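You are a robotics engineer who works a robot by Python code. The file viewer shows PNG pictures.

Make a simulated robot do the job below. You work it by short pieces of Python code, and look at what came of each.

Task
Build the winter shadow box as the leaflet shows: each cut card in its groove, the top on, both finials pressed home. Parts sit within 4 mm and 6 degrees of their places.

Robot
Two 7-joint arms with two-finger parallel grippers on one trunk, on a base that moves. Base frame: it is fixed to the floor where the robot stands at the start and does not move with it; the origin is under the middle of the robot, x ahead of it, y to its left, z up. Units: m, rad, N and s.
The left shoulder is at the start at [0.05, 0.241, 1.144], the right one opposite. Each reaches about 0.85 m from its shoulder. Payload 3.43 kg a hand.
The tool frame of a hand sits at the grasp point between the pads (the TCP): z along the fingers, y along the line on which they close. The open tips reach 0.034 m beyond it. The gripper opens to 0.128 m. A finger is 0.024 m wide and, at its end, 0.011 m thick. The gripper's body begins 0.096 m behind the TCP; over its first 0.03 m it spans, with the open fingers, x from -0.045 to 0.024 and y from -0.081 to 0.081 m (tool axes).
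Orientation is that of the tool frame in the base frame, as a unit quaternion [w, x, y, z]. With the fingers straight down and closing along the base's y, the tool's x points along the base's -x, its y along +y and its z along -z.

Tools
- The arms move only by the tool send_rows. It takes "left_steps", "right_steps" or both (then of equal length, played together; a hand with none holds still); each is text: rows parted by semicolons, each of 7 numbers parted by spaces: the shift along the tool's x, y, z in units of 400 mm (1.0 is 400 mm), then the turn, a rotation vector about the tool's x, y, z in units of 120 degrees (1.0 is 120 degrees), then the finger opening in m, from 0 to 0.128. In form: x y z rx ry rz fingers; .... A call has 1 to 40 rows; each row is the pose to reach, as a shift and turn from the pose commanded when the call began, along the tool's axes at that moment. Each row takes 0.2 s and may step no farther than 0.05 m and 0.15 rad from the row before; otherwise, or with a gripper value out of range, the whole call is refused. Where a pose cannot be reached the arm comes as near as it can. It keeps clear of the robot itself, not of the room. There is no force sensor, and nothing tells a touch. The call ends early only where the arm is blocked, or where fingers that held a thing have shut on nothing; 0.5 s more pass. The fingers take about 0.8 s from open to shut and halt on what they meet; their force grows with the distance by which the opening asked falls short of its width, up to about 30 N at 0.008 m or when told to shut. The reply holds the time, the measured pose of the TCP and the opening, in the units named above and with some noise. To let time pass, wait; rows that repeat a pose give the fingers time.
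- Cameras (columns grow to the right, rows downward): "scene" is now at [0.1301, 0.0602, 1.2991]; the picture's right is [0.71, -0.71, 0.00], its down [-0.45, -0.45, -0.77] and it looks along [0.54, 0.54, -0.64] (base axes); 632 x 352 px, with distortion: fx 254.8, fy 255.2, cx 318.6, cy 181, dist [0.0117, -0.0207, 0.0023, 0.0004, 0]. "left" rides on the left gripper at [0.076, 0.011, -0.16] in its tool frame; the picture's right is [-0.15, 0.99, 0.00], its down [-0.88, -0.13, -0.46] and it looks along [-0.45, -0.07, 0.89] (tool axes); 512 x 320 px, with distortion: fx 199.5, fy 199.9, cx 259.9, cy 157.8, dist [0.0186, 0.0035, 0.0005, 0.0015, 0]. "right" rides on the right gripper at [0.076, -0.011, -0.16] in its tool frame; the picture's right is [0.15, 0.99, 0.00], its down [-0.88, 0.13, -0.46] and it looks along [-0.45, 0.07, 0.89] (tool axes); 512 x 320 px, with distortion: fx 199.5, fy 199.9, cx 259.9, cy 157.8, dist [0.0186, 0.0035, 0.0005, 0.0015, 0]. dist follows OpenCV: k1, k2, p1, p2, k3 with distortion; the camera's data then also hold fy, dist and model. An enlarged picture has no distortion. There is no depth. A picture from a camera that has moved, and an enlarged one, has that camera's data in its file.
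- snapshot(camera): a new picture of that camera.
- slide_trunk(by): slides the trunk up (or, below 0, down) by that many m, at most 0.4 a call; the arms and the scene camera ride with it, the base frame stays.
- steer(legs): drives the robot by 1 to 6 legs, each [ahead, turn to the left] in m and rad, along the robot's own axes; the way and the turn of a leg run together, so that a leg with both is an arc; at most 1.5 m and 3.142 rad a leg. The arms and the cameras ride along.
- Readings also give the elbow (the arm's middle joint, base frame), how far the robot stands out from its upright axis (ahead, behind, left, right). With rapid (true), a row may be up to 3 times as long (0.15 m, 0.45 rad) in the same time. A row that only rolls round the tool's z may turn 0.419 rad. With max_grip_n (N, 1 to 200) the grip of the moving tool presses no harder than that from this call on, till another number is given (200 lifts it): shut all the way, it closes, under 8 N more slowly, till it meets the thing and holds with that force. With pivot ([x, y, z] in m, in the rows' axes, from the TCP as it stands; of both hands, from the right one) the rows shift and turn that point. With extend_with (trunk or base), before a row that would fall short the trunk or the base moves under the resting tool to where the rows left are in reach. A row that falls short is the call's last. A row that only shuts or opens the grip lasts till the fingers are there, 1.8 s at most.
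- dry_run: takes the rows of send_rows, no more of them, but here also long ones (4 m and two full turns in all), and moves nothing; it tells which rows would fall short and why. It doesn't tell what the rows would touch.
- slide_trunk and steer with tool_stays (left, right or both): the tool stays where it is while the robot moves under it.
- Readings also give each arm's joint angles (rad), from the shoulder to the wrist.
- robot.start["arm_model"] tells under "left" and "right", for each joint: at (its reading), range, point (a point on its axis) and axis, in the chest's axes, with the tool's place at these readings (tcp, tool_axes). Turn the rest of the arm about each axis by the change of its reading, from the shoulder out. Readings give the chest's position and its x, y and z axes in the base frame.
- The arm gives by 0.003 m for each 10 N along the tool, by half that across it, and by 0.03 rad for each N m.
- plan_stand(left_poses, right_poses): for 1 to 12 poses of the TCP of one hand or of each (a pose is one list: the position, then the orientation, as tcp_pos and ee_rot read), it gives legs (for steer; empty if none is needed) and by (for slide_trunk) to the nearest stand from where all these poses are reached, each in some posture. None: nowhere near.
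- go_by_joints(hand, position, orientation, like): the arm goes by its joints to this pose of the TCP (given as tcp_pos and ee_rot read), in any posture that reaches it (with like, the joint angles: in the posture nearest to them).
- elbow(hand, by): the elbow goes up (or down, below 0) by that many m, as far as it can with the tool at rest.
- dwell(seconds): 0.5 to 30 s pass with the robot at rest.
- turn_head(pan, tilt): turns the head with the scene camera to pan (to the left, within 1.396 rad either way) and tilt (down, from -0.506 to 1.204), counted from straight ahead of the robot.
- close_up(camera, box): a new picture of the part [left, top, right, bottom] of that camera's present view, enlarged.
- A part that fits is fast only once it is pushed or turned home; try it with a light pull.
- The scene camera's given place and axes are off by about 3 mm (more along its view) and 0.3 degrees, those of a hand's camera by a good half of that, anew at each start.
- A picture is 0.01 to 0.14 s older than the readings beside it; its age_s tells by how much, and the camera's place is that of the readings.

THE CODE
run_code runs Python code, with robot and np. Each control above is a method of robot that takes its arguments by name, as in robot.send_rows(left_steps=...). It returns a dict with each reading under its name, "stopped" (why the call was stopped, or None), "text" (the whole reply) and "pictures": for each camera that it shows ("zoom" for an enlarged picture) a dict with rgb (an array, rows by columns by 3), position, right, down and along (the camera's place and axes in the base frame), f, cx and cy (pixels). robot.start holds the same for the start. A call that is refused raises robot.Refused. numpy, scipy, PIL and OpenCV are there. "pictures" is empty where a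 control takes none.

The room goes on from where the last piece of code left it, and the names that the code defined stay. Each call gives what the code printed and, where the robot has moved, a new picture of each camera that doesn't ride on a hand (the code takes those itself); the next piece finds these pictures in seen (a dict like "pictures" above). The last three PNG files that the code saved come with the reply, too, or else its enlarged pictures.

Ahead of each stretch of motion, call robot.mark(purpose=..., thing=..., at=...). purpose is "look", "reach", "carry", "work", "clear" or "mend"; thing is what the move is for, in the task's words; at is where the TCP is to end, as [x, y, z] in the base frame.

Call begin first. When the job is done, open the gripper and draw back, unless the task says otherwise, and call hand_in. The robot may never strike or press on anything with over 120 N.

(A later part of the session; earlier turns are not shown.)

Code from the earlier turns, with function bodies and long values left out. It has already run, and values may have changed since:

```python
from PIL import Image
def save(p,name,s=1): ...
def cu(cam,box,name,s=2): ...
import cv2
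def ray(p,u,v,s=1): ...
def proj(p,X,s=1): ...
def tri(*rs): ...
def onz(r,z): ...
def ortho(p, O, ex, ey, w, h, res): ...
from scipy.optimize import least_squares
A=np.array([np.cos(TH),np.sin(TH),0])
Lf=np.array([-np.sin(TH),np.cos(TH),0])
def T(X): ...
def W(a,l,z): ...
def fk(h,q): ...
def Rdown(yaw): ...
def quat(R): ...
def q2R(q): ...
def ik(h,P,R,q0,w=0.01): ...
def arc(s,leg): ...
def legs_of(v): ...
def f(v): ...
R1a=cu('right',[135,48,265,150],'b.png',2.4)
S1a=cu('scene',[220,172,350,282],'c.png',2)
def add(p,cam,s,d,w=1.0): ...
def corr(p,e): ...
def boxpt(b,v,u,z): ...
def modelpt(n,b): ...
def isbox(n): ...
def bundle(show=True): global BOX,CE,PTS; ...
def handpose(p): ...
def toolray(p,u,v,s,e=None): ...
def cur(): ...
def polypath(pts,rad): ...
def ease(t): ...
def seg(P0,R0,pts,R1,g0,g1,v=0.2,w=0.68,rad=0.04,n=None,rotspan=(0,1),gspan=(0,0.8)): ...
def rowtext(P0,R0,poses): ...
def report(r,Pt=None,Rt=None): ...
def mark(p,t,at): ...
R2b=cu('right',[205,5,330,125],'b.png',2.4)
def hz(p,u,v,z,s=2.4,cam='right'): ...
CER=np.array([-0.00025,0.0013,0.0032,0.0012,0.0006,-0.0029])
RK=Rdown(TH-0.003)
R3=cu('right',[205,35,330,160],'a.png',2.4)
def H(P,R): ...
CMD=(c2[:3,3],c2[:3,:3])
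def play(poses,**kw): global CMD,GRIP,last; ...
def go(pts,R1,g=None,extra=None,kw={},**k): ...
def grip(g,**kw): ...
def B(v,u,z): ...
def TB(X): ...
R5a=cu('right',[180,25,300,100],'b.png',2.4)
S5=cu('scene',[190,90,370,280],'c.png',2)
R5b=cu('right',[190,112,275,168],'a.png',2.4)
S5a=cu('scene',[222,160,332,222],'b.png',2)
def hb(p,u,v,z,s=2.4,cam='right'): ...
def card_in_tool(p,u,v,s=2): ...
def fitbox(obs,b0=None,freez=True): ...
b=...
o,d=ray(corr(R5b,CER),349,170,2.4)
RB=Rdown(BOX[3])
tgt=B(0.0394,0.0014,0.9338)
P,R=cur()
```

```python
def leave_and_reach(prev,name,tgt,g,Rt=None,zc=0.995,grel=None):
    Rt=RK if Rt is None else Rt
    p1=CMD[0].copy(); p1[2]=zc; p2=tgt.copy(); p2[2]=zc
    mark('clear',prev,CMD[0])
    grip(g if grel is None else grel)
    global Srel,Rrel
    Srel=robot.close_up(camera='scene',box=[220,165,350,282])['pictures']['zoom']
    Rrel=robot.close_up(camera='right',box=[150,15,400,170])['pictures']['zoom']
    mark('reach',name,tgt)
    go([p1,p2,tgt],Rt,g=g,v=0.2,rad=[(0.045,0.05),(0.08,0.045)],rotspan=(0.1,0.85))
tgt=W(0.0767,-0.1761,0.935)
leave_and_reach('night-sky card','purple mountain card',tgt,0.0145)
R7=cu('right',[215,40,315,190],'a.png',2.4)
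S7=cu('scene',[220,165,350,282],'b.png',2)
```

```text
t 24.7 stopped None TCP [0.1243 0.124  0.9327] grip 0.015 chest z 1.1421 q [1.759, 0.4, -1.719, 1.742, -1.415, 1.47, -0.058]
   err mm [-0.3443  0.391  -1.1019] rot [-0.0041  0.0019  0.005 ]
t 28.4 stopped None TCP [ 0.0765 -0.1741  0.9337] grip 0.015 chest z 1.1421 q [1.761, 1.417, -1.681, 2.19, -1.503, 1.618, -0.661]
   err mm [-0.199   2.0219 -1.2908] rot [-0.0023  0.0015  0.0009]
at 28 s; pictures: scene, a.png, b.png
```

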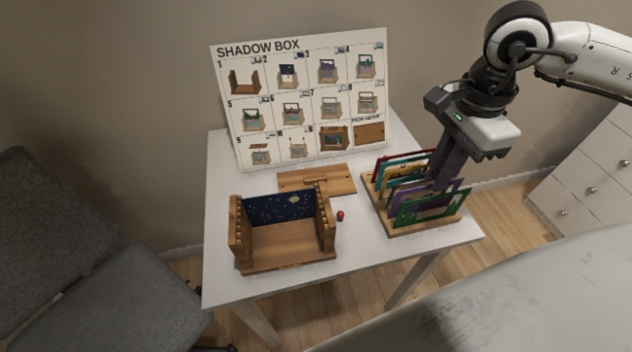

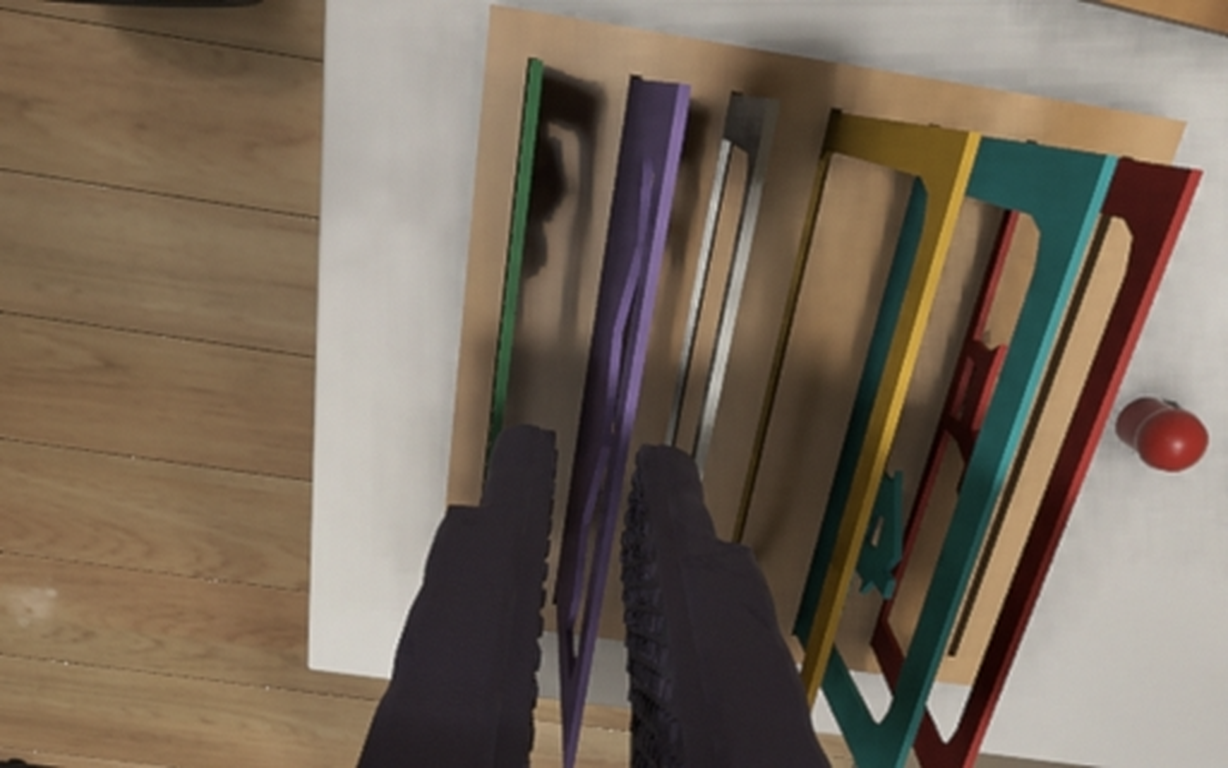

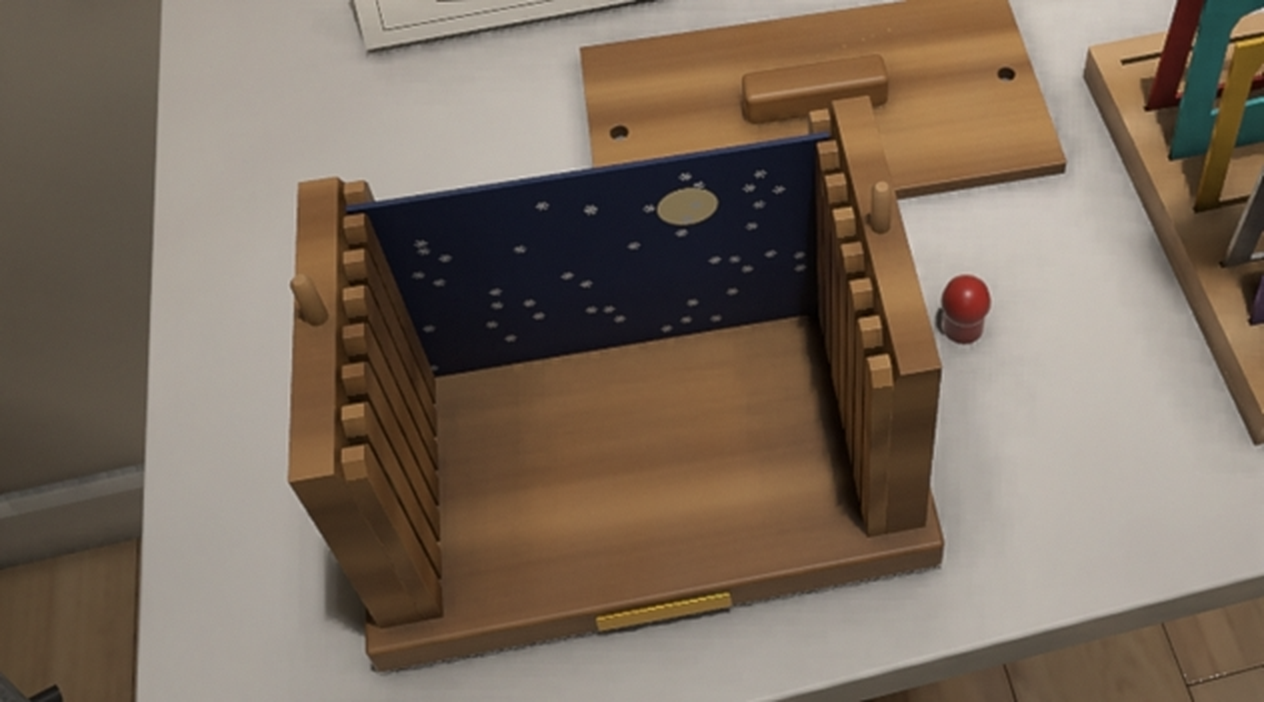

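```python
R7a=cu('right',[225,100,310,153],'a.png',2.4)
save(Rrel,'b.png',2.4)
P,R=cur(); dz=P[2]-0.890
def profile(p,x,z,y0=-0.035,y1=0.035,step=0.00025):
    P,R=handpose(p); ys=np.arange(y0,y1,step)
    X=P+np.stack([np.full_like(ys,x),ys,np.full_like(ys,z)],1)@R.T
    uv=proj(corr(p,CER),X).astype(np.float32)
    return ys,cv2.remap(p['rgb'],uv[None,:,0],uv[None,:,1],cv2.INTER_LINEAR)[0]
for n,(u,v) in dict(greenB=(505,420),purpleF=(620,420),purpleB=(631,420),whiteF=(702,420),whiteB=(714,420),purpleL=(684,85)).items(): print(n,onz(toolray(R7,u,v,2.4),dz),hz(R7,u,v,.89))
print('fin2',T(tri(ray(corr(R7,CER),1172,440,2.4),ray(corr(R3,CER),754,505,2.4),ray(corr(R2b,CER),753,672,2.4))[0]))
from PIL import ImageDraw
def overlay(p,cam,lines,name,s=2.4,col=(255,0,255)):
    im=Image.fromarray(p['rgb']); im=im.resize((int(im.width*s),int(im.height*s)),Image.LANCZOS); d=ImageDraw.Draw(im); q=corr(p,CE[cam])
    for ln in lines: d.line([tuple(x) for x in proj(q,np.array(ln),s)],fill=col,width=1)
    im.save(name)
def footprints(g,z=None):
    P,R=cur(); out=[]
    for sg in (-1,1):
        pts=np.array([P+R@np.array([x,sg*(g/2+y),0.034]) for x,y in [(-.012,0),(.012,0),(.012,.011),(-.012,.011)]])
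        if z is not None:
            pts=np.array([P+R@np.array([x,sg*(g/2+y),0.034]) for x,y in [(.012,0),(.03,0),(.03,.011),(.012,.011)]]); pts[:,2]=z
        out.append(pts)
    return out
overlay(R7a,'right',footprints(0.015)+footprints(0.015,0.89),'a.png')
```

```text
greenB [ 0.0098 -0.0188  0.0437] [ 0.0578 -0.1642  0.89  ]
purpleF [0.0132 0.0041 0.0437] [ 0.0808 -0.1608  0.89  ]
purpleB [0.0135 0.0063 0.0437] [ 0.083  -0.1605  0.89  ]
whiteF [0.0157 0.0205 0.0437] [ 0.0971 -0.1585  0.89  ]
whiteB [0.016  0.0229 0.0437] [ 0.0995 -0.1581  0.89  ]
purpleL [0.0744 0.0054 0.0437] [ 0.0823 -0.0996  0.89  ]
fin2 [ 0.2481 -0.1702  0.8026]
at 28 s; pictures: b.png, a.png
```

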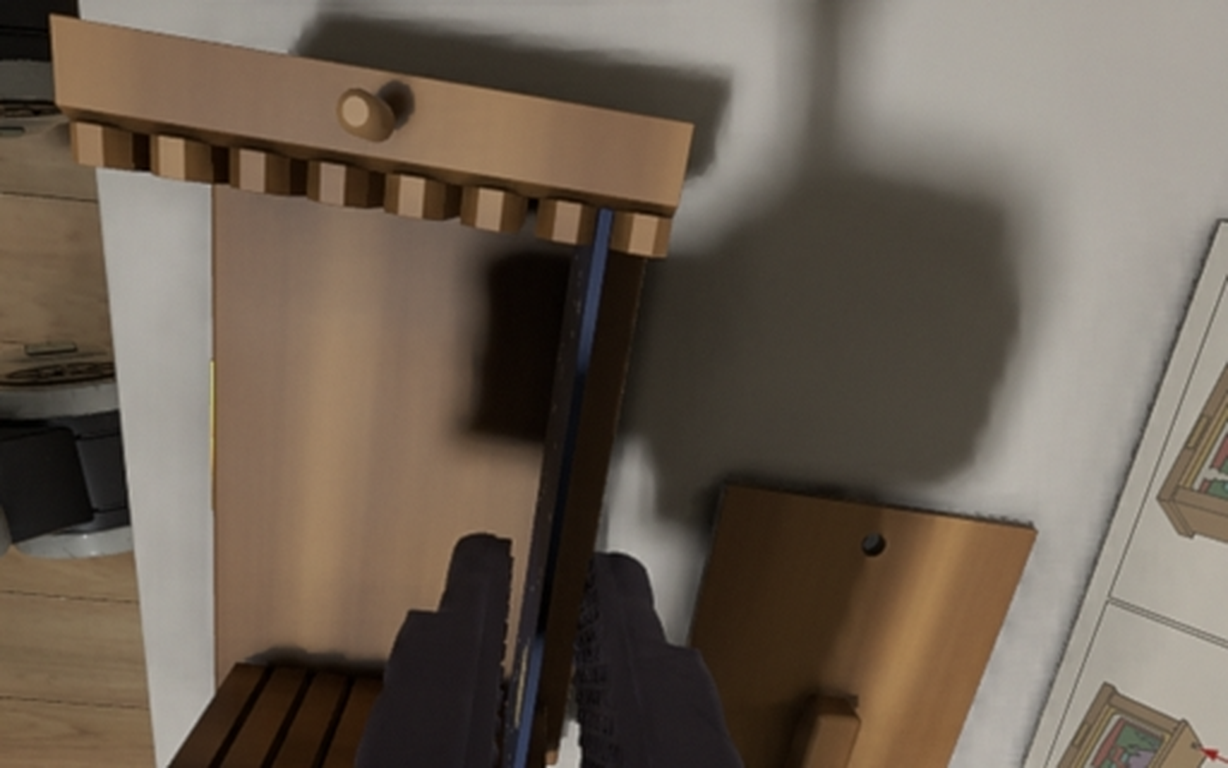

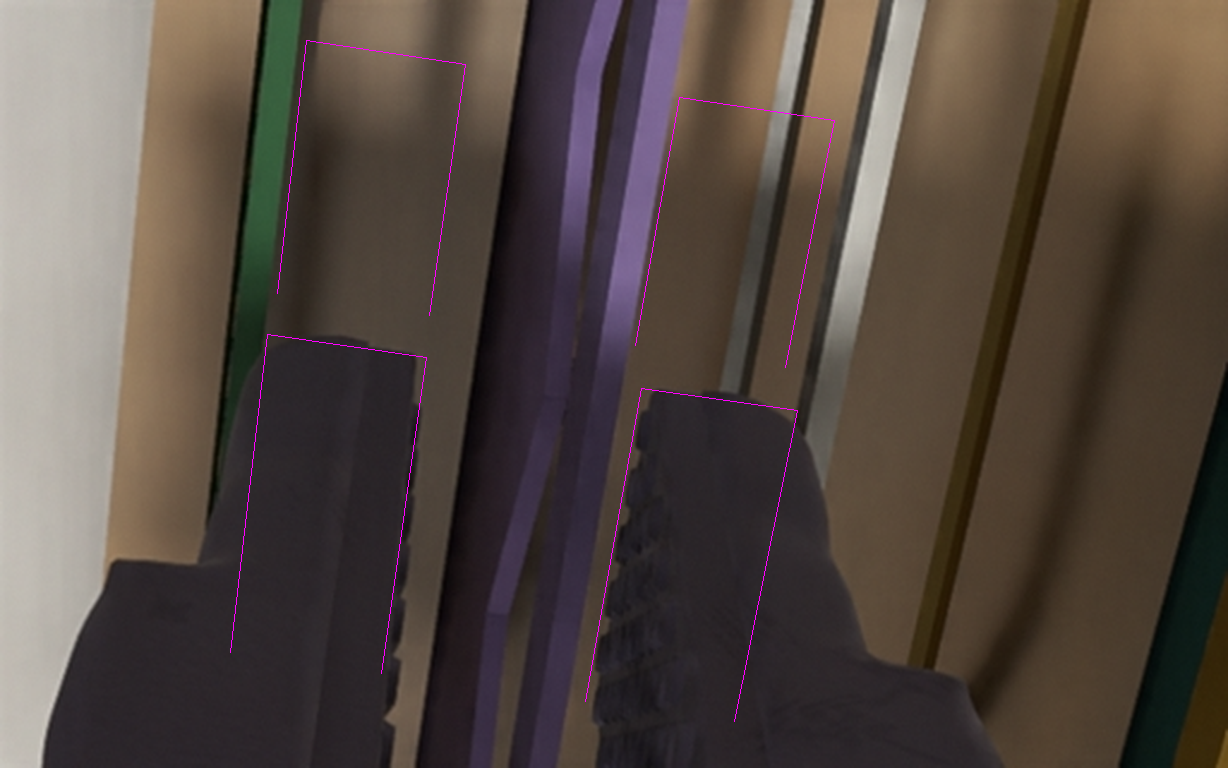

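```python
tgt=CMD[0]+0.0007*A-0.0005*Lf; tgt[2]=0.9168
mark('reach','purple mountain card',tgt)
go([tgt],RK,v=0.05)
R8=cu('right',[215,40,315,190],'b.png',2.4)
R8a=robot.close_up(camera='right',box=[225,100,310,153])['pictures']['zoom']
overlay(R8a,'right',footprints(0.015)+footprints(0.015,0.89),'a.png')
```

```text
t 29.3 stopped None TCP [ 0.0767 -0.176   0.9154] grip 0.015 chest z 1.1421 q [1.721, 1.421, -1.702, 2.189, -1.543, 1.571, -0.668]
   err mm [-0.6877  0.5654 -1.3954] rot [-0.0002 -0.     -0.    ]
at 29 s; pictures: scene, b.png, a.png
```

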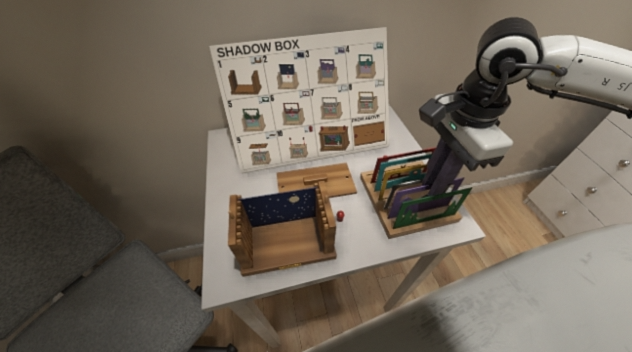

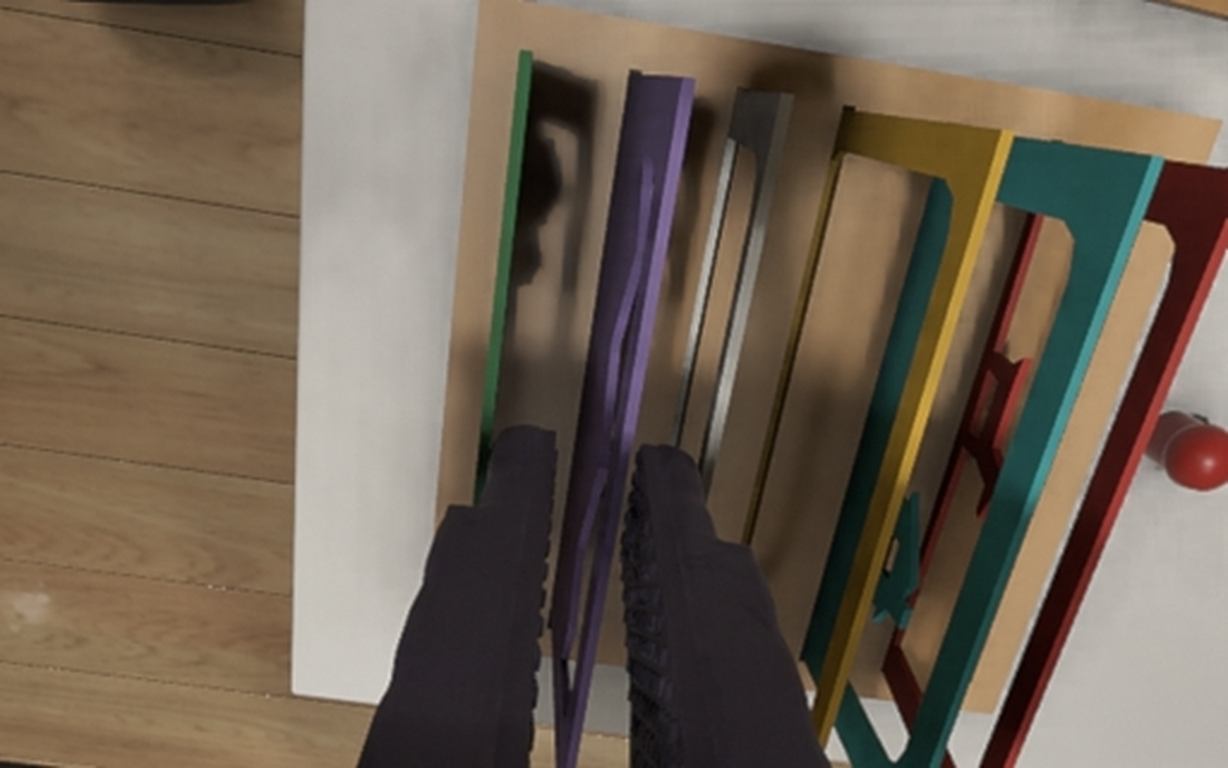

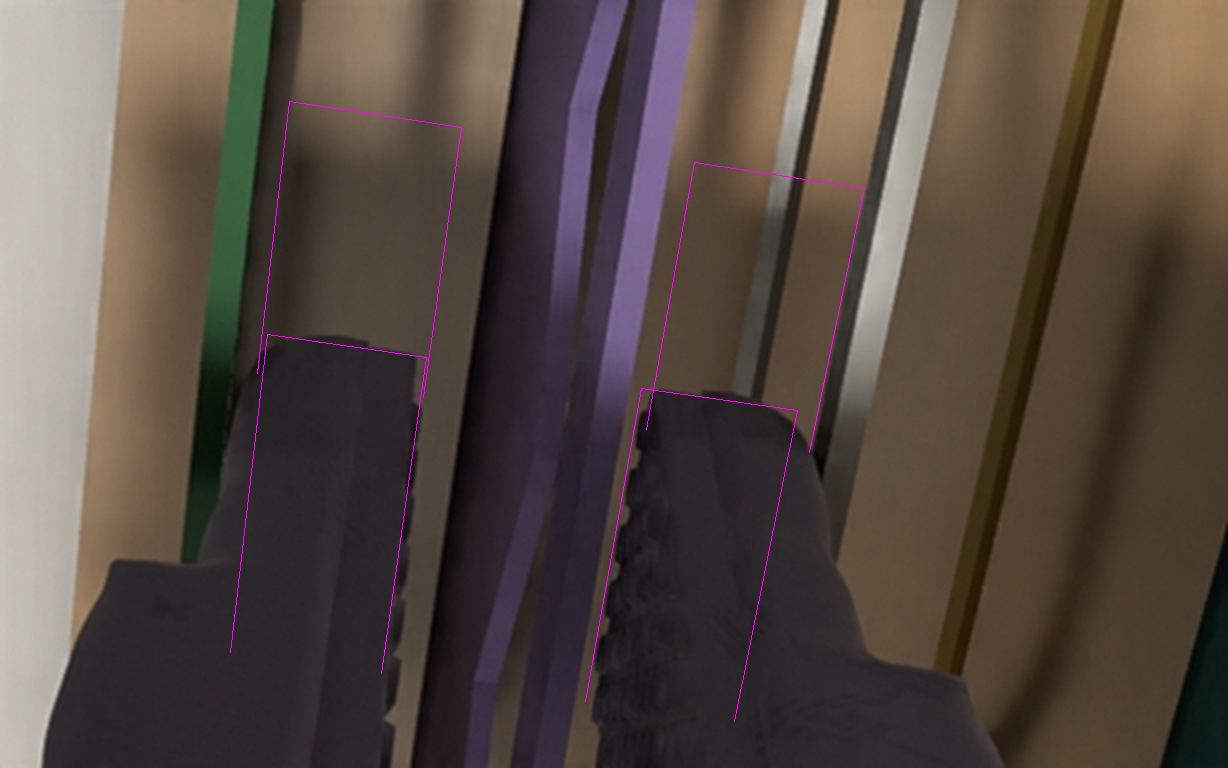

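```python
def boxlines():
    L=[]
    for s in 'LR':
        L.append([modelpt(s+k,BOX) for k in ('FO','FI','BI','BO','FO')])
        c=modelpt('peg'+s,BOX); L.append([c+0.0017*np.array([np.cos(t),np.sin(t),0]) for t in np.linspace(0,6.29,20)])
    return L
def carry(name,v,du=0.0):
    tgt=B(v+0.0003,0.0003+du,1.047)
    p1=CMD[0].copy(); p1[2]=1.085; p2=tgt.copy(); p2[2]=1.085
    mark('carry',name,B(v,0,0.941))
    go([p1,p2,tgt],RB,v=0.2,rad=[(0.10,0.10),(0.08,0.03)],rotspan=(0.3,0.9))
def hovercheck(v):
    global Ha,Hb
    Ha=robot.close_up(camera='right',box=[205,22,345,92])['pictures']['zoom']
    Hb=robot.close_up(camera='right',box=[190,112,335,182])['pictures']['zoom']
    P,R=cur()
    gl=[[B(v+dv,s*0.076,0.90),B(v+dv,s*0.06,0.90)] for dv in (-.0015,.0015) for s in (1,-1)]
    overlay(Ha,'right',boxlines()+gl,'a.png'); overlay(Hb,'right',boxlines(),'t.png')
    im=np.vstack([np.array(Image.open('a.png'))[:560],np.array(Image.open('t.png'))[250:]]); import os; os.remove('t.png'); save(im,'a.png')
    cu('scene',[190,100,370,280],'b.png',2)
    print('bottom corners',[TB(P+R@np.array([x,0,0.1304])) for x in (0.075,-0.075)],'TCP',TB(P))
r=grip(0.0)
if r['right_grip_width']>0.0004:
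    carry('purple mountain card',0.026,-0.0003); hovercheck(0.026)
```

```text
t 30.1 stopped None TCP [ 0.0767 -0.176   0.9155] grip 0.0008 chest z 1.1421 q [1.721, 1.421, -1.702, 2.189, -1.543, 1.573, -0.668]
   err mm [-0.7183  0.5794 -1.3041] rot [-0.      0.0001 -0.0001]
t 34.0 stopped None TCP [0.1108 0.1235 1.0467] grip 0.0008 chest z 1.1429 q [1.967, 0.396, -1.616, 1.691, -1.192, 1.634, -0.084]
   err mm [-0.6045  0.5211 -0.2894] rot [ 0.0037  0.0033 -0.0008]
bottom corners [array([0.0251, 0.0759, 0.9166]), array([ 0.0252, -0.0741,  0.9161])] TCP [0.0257 0.0005 1.0467]
at 34 s; pictures: scene, a.png, b.png
```

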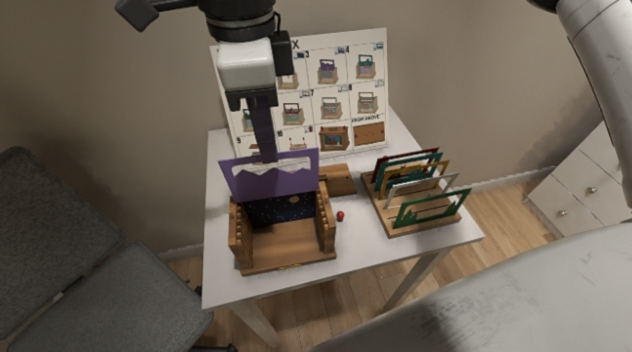

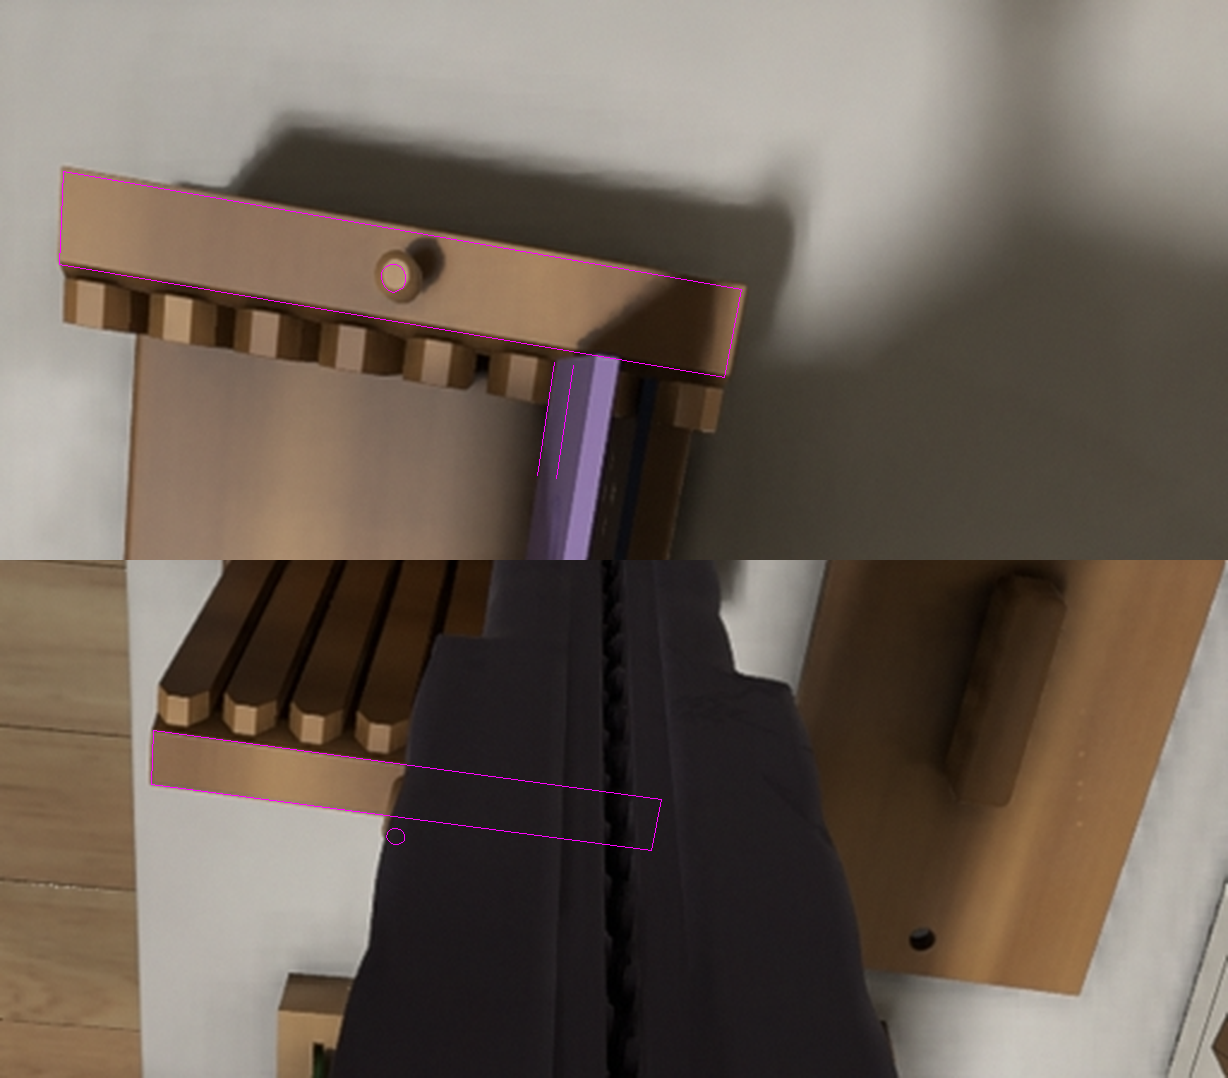

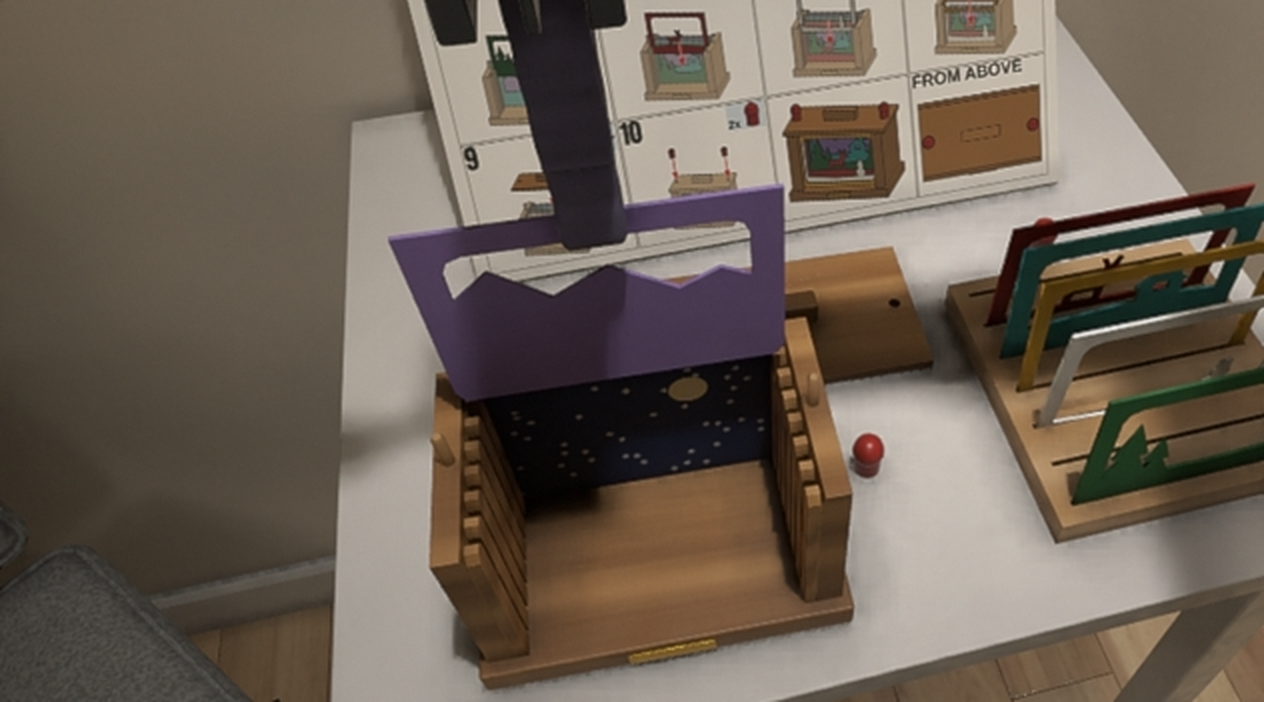

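```python
print(onz(toolray(Ha,596,354,2.4),0.0255),onz(toolray(Ha,556,360,2.4),0.124))
def lower(name,v,dv=0.0,du=0.0,z=0.9415):
    c=TB(CMD[0]); tgt=B(c[0]+dv,c[1]+du,z)
    mark('carry',name,tgt)
    go([B(c[0]+dv,c[1]+du,c[2]-0.009),tgt],RB,v=0.08,rad=0.005)
    print(TB(cur()[0]))
    p=robot.close_up(camera='right',box=[170,15,420,170])['pictures']['zoom']; overlay(p,'right',boxlines(),'a.png')
    cu('scene',[220,165,350,282],'b.png',1.5)
lower('purple mountain card',0.026,0.0001,-0.0007)
```

```text
[ 0.0756 -0.001   0.0255] [ 0.0753 -0.0012  0.124 ]
t 36.7 stopped None TCP [0.1113 0.1223 0.9402] grip 0.0008 chest z 1.1429 q [1.792, 0.41, -1.73, 1.789, -1.384, 1.461, -0.033]
   err mm [-0.1718  0.0204 -1.3428] rot [ 0.0009  0.0018 -0.0024]
[ 0.0262 -0.0007  0.9402]
at 37 s; pictures: scene, a.png, b.png
```

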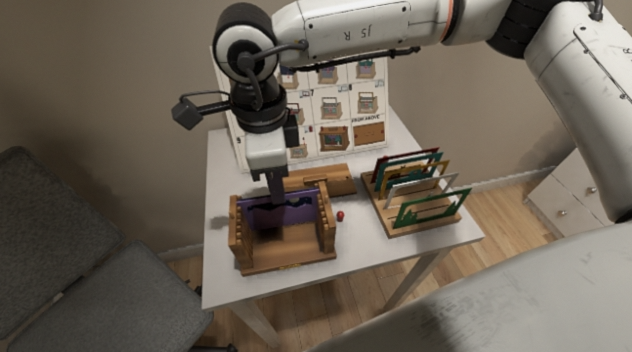

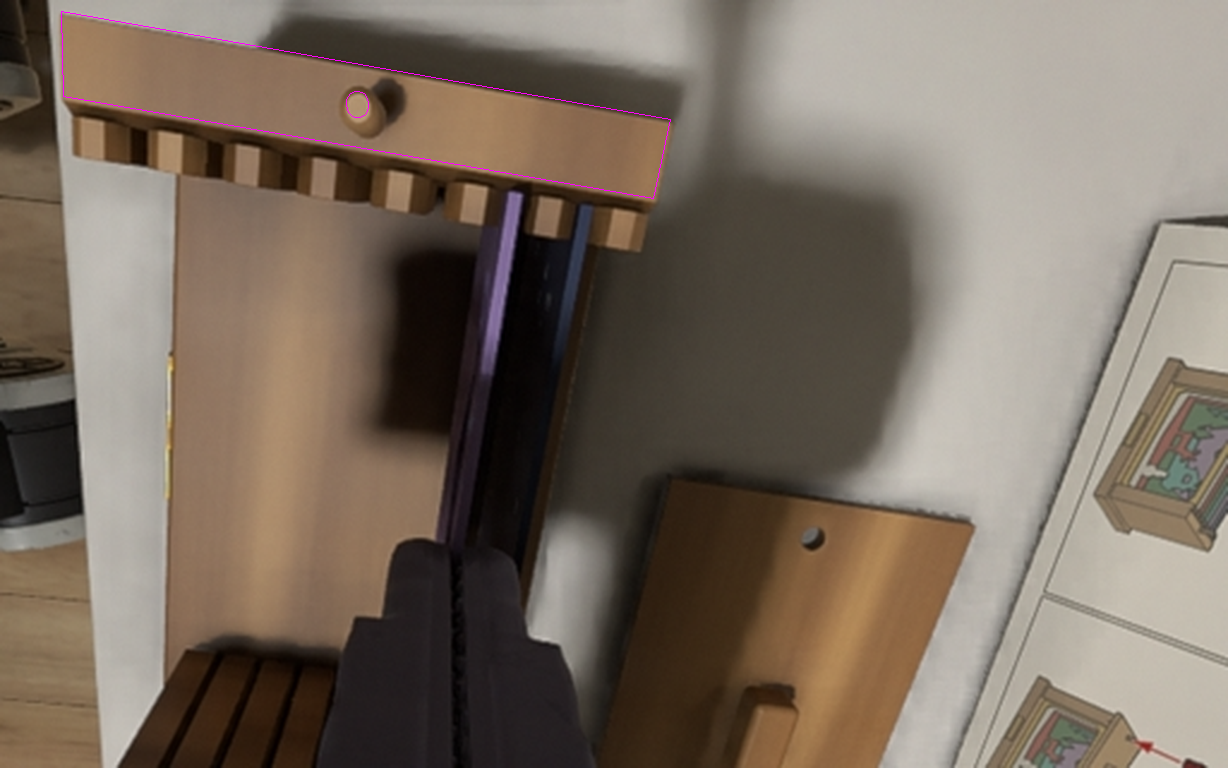

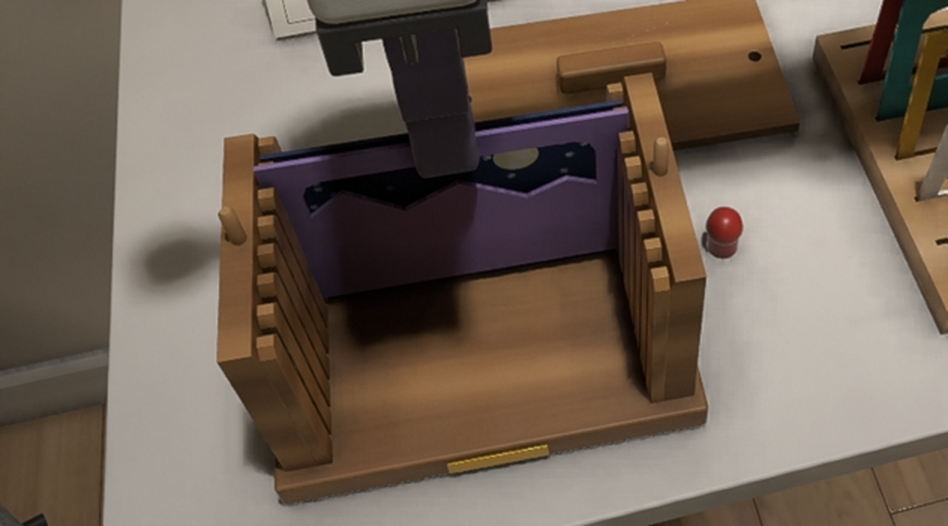

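```python
def pickcheck(g):
    global Pa,Pb
    Pa=robot.close_up(camera='right',box=[225,100,310,153])['pictures']['zoom']
    overlay(Pa,'right',footprints(g,0.89),'a.png')
    Pb=robot.close_up(camera='right',box=[232,35,317,88])['pictures']['zoom']
    P,R=cur(); dz=P[2]-0.89
    overlay(Pb,'right',[[P+R@np.array([0.075,y,dz]) for y in (-.01,.01)],[P+R@np.array([x,0,P[2]-0.797]) for x in (.06,.09)]],'t.png')
    im=np.vstack([np.array(Image.open('t.png'))[100:450],np.array(Image.open('a.png'))[:500]]); import os; os.remove('t.png'); save(im,'a.png')
    cu('scene',[220,165,350,282],'b.png',1.5)
leave_and_reach('purple mountain card','teal house card',W(0.1553,-0.1768,0.935),0.0145)
pickcheck(last['right_grip_width'])
```

```text
t 37.4 stopped None TCP [0.1113 0.1223 0.9402] grip 0.0147 chest z 1.1429 q [1.792, 0.41, -1.73, 1.789, -1.384, 1.461, -0.033]
   err mm [-0.2176  0.035  -1.2517] rot [ 0.0011  0.0018 -0.0022]
t 40.7 stopped None TCP [ 0.1545 -0.1764  0.9342] grip 0.0147 chest z 1.1453 q [1.819, 1.222, -1.787, 1.876, -1.484, 1.566, -0.794]
   err mm [-0.8016  0.3799 -0.759 ] rot [ 0.0052  0.0013 -0.0044]
at 41 s; pictures: scene, a.png, b.png
```

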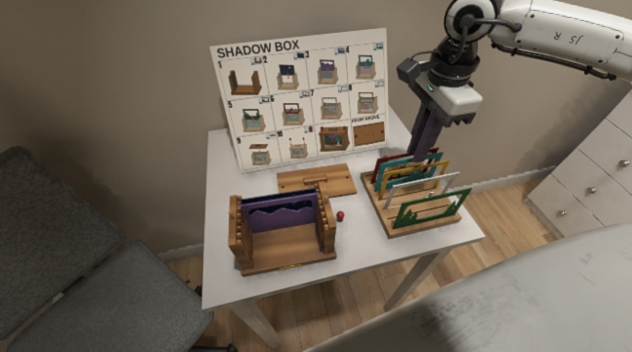

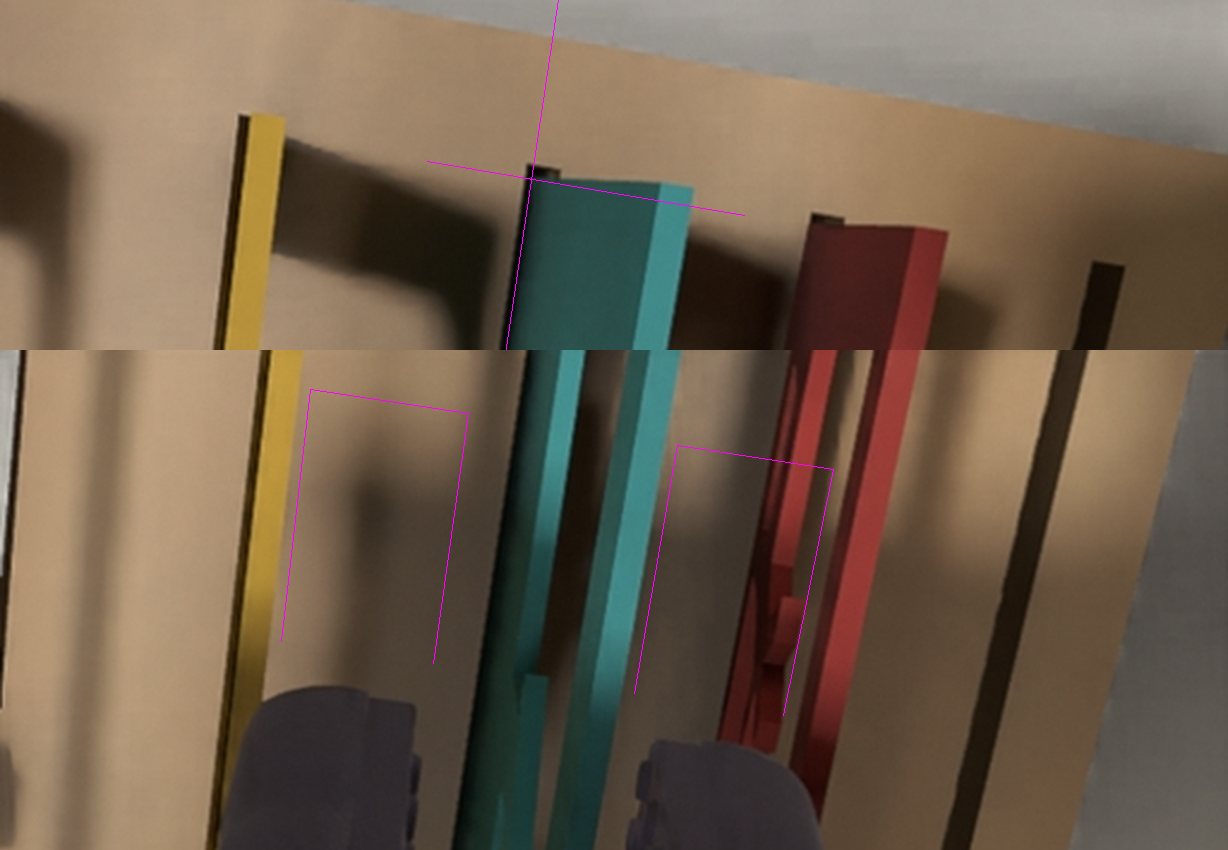

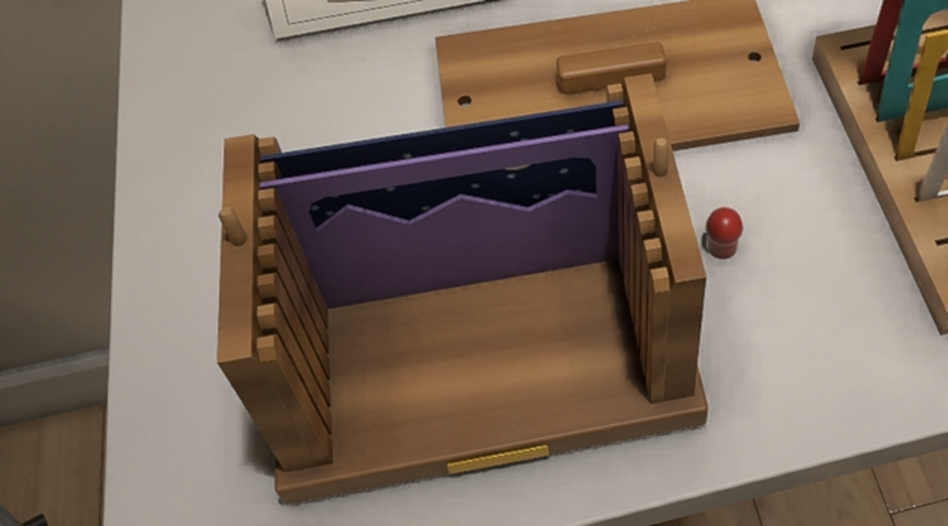

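```python
def pick(name,da,dl,z=0.9165):
    tgt=CMD[0]+da*A+dl*Lf; tgt[2]=z
    mark('reach',name,tgt)
    r=go([tgt],RK,v=0.06)
    if r['stopped'] or abs(cur()[0][2]-0.9155)>0.0012: print('check height'); return False
    r=grip(0.0)
    return r['right_grip_width']>0.0004 and not r['stopped']
if pick('teal house card',0.0005,0.0008):
    carry('teal house card',0.013,-0.0003); hovercheck(0.013)
```

```text
t 41.7 stopped None TCP [ 0.1554 -0.1767  0.9154] grip 0.0147 chest z 1.1453 q [1.78, 1.22, -1.799, 1.873, -1.511, 1.524, -0.794]
   err mm [-0.4161 -0.7376 -1.0739] rot [ 0.0036 -0.0009 -0.0038]
t 42.5 stopped None TCP [ 0.1554 -0.1769  0.9155] grip 0.001 chest z 1.1453 q [1.78, 1.22, -1.799, 1.873, -1.51, 1.524, -0.796]
   err mm [-0.3766 -0.862  -0.978 ] rot [ 0.0036 -0.0008 -0.0037]
t 46.4 stopped None TCP [0.0982 0.1243 1.0471] grip 0.001 chest z 1.1428 q [2.004, 0.398, -1.641, 1.735, -1.161, 1.604, -0.049]
   err mm [-0.2853  0.5792  0.0805] rot [0.0009 0.0028 0.004 ]
bottom corners [array([0.0132, 0.0759, 0.9169]), array([ 0.0126, -0.0741,  0.9165])] TCP [0.013  0.0006 1.0471]
at 46 s; pictures: scene, a.png, b.png
```

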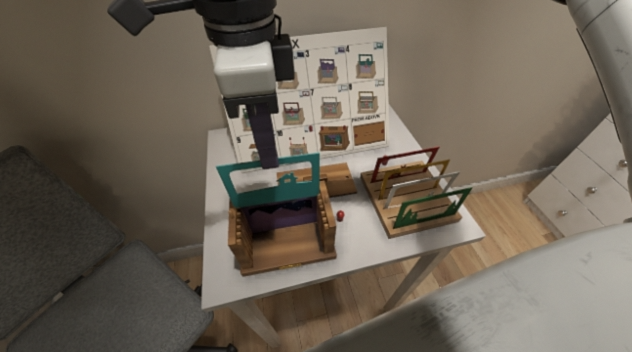

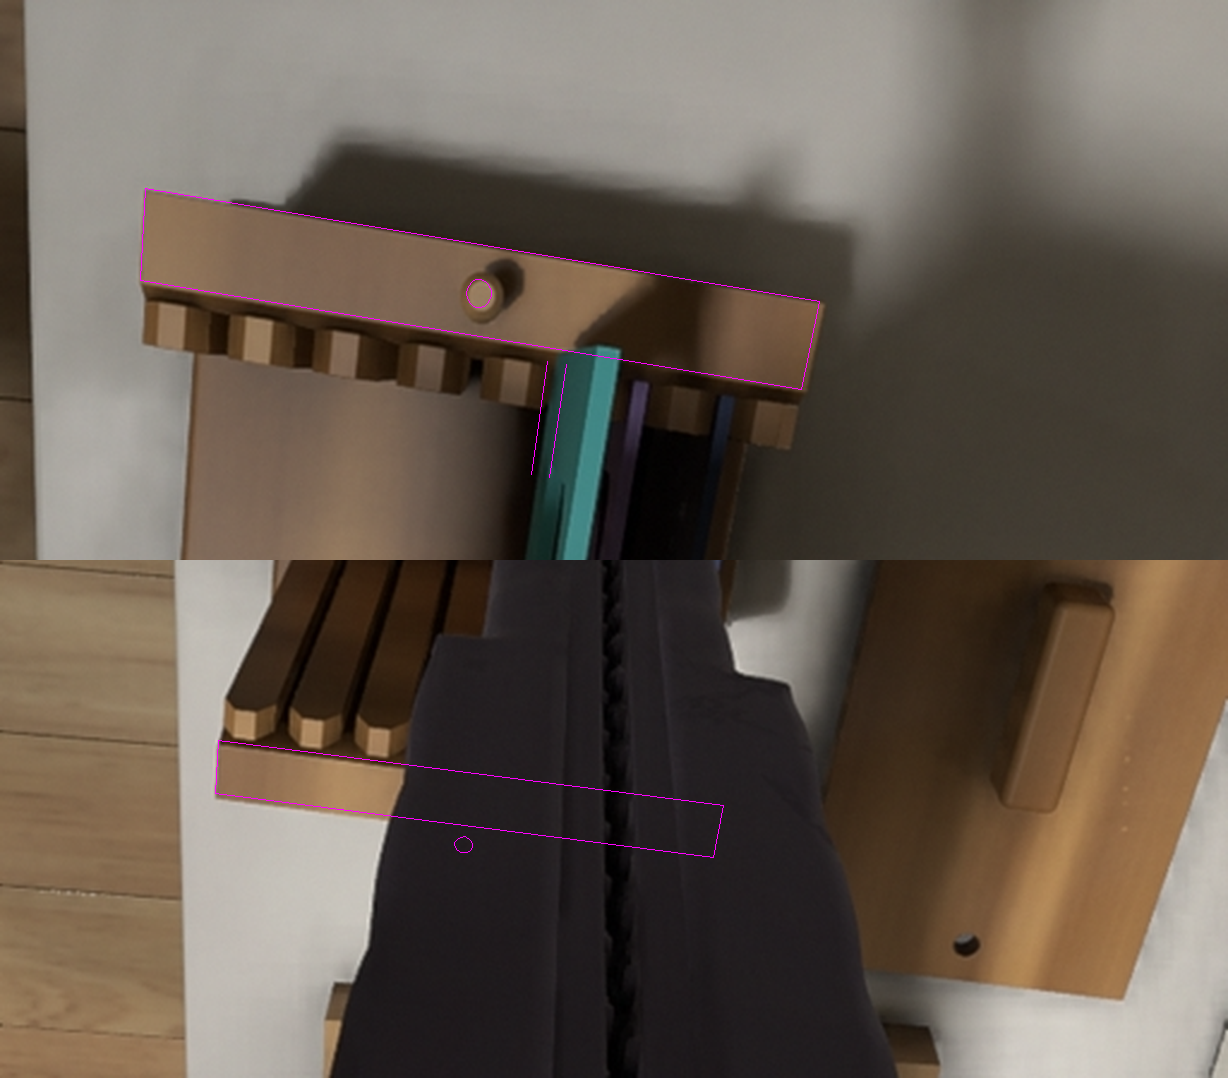

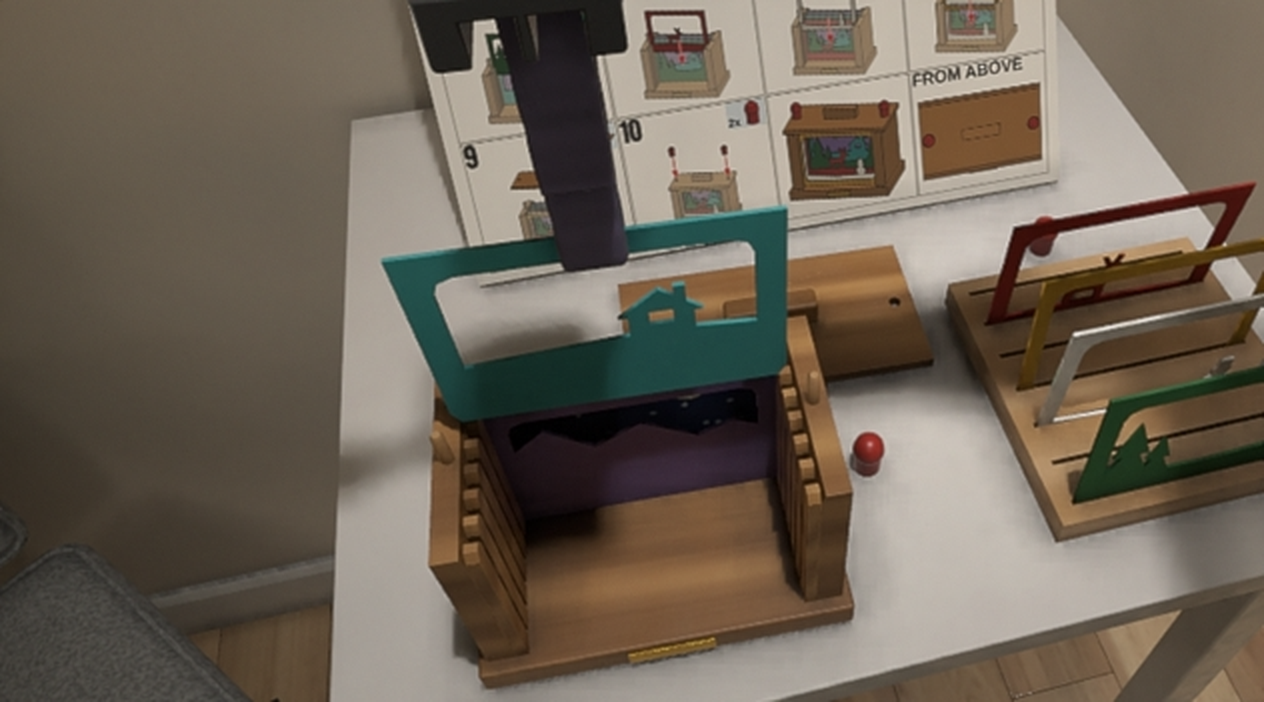

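```python
print(onz(toolray(Ha,597,346,2.4),0.0255),onz(toolray(Ha,557,353,2.4),0.124))
lower('teal house card',0.013,-0.0002,-0.0015)
```

```text
[ 0.0763 -0.0011  0.0255] [ 0.0762 -0.0012  0.124 ]
t 48.8 stopped None TCP [0.098  0.1231 0.9407] grip 0.001 chest z 1.1437 q [1.85, 0.407, -1.78, 1.841, -1.351, 1.412, 0.009]
   err mm [-0.151   0.9219 -0.7826] rot [-0.0011  0.0026 -0.0019]
[ 0.0129 -0.0006  0.9407]
at 49 s; pictures: scene, a.png, b.png
```

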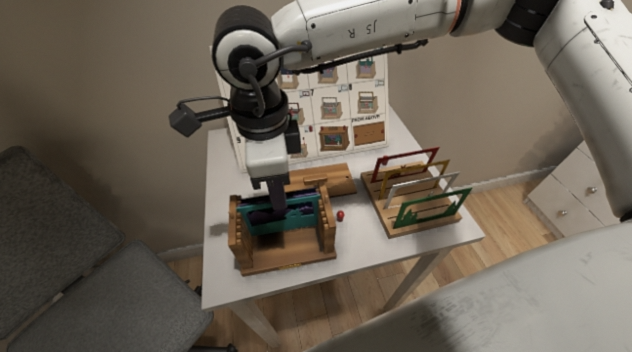

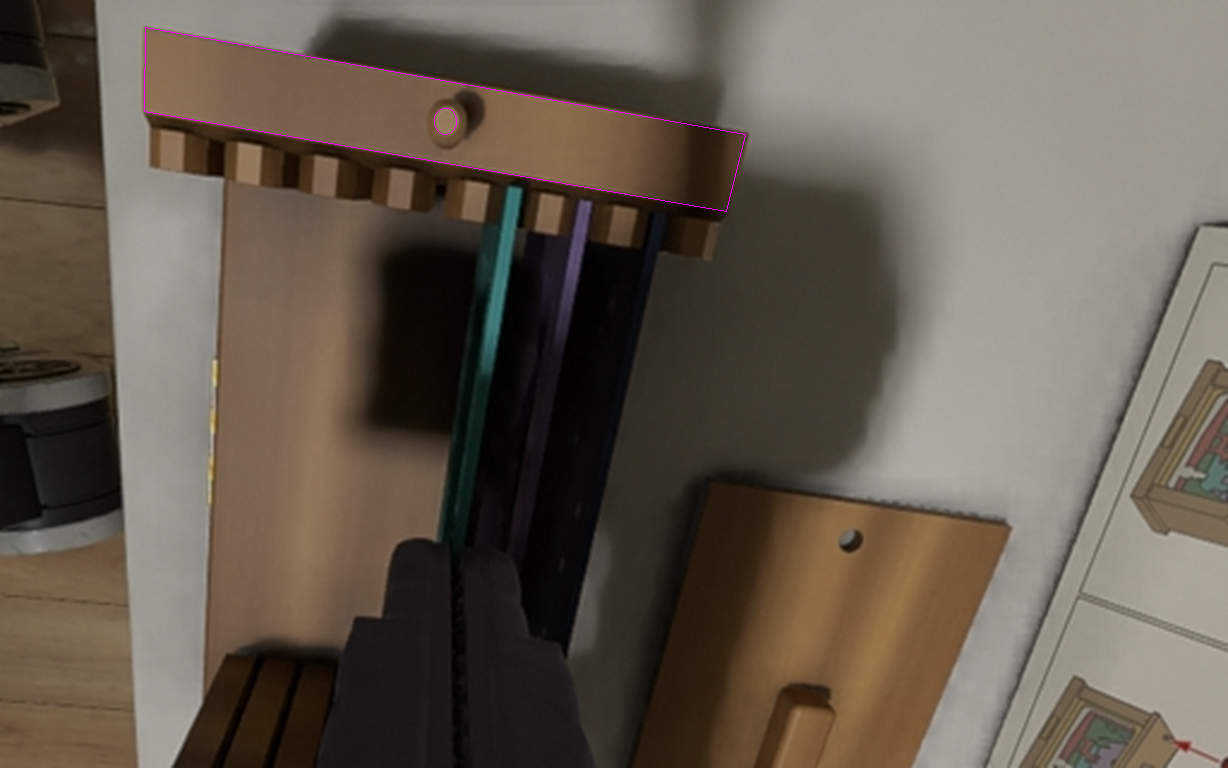

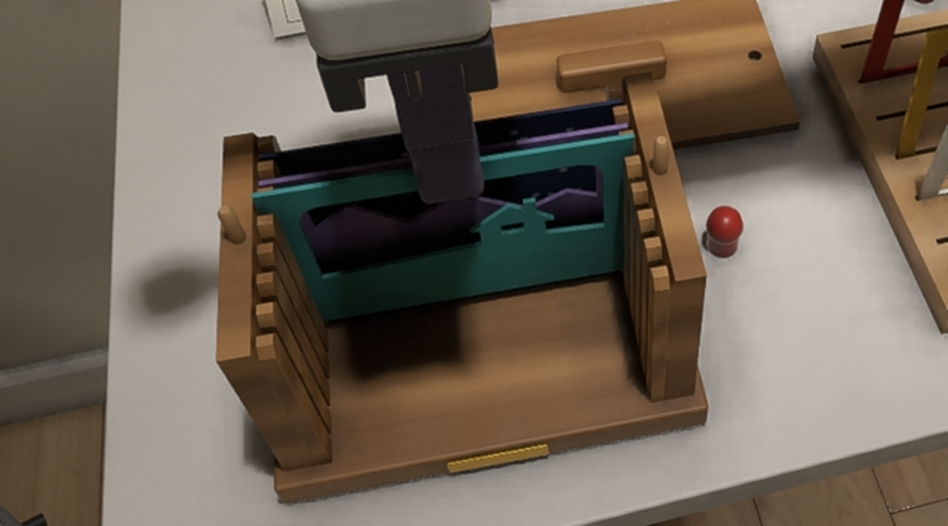

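```python
leave_and_reach('teal house card','green tree card',W(0.0508,-0.1758,0.9165),0.024)
pickcheck(last['right_grip_width'])
```

```text
t 49.6 stopped None TCP [0.097  0.1243 0.9401] grip 0.0237 chest z 1.1436 q [1.848, 0.405, -1.78, 1.841, -1.351, 1.412, 0.01]
   err mm [-1.1262  2.1021 -1.3886] rot [-0.0031  0.0016 -0.0002]
t 53.3 stopped None TCP [ 0.0505 -0.1751  0.9153] grip 0.0237 chest z 1.1438 q [1.827, 1.484, -1.806, 2.285, -1.539, 1.571, -0.635]
   err mm [-0.313   0.7085 -1.1981] rot [0.0001 0.0013 0.0028]
at 53 s; pictures: scene, a.png, b.png
```

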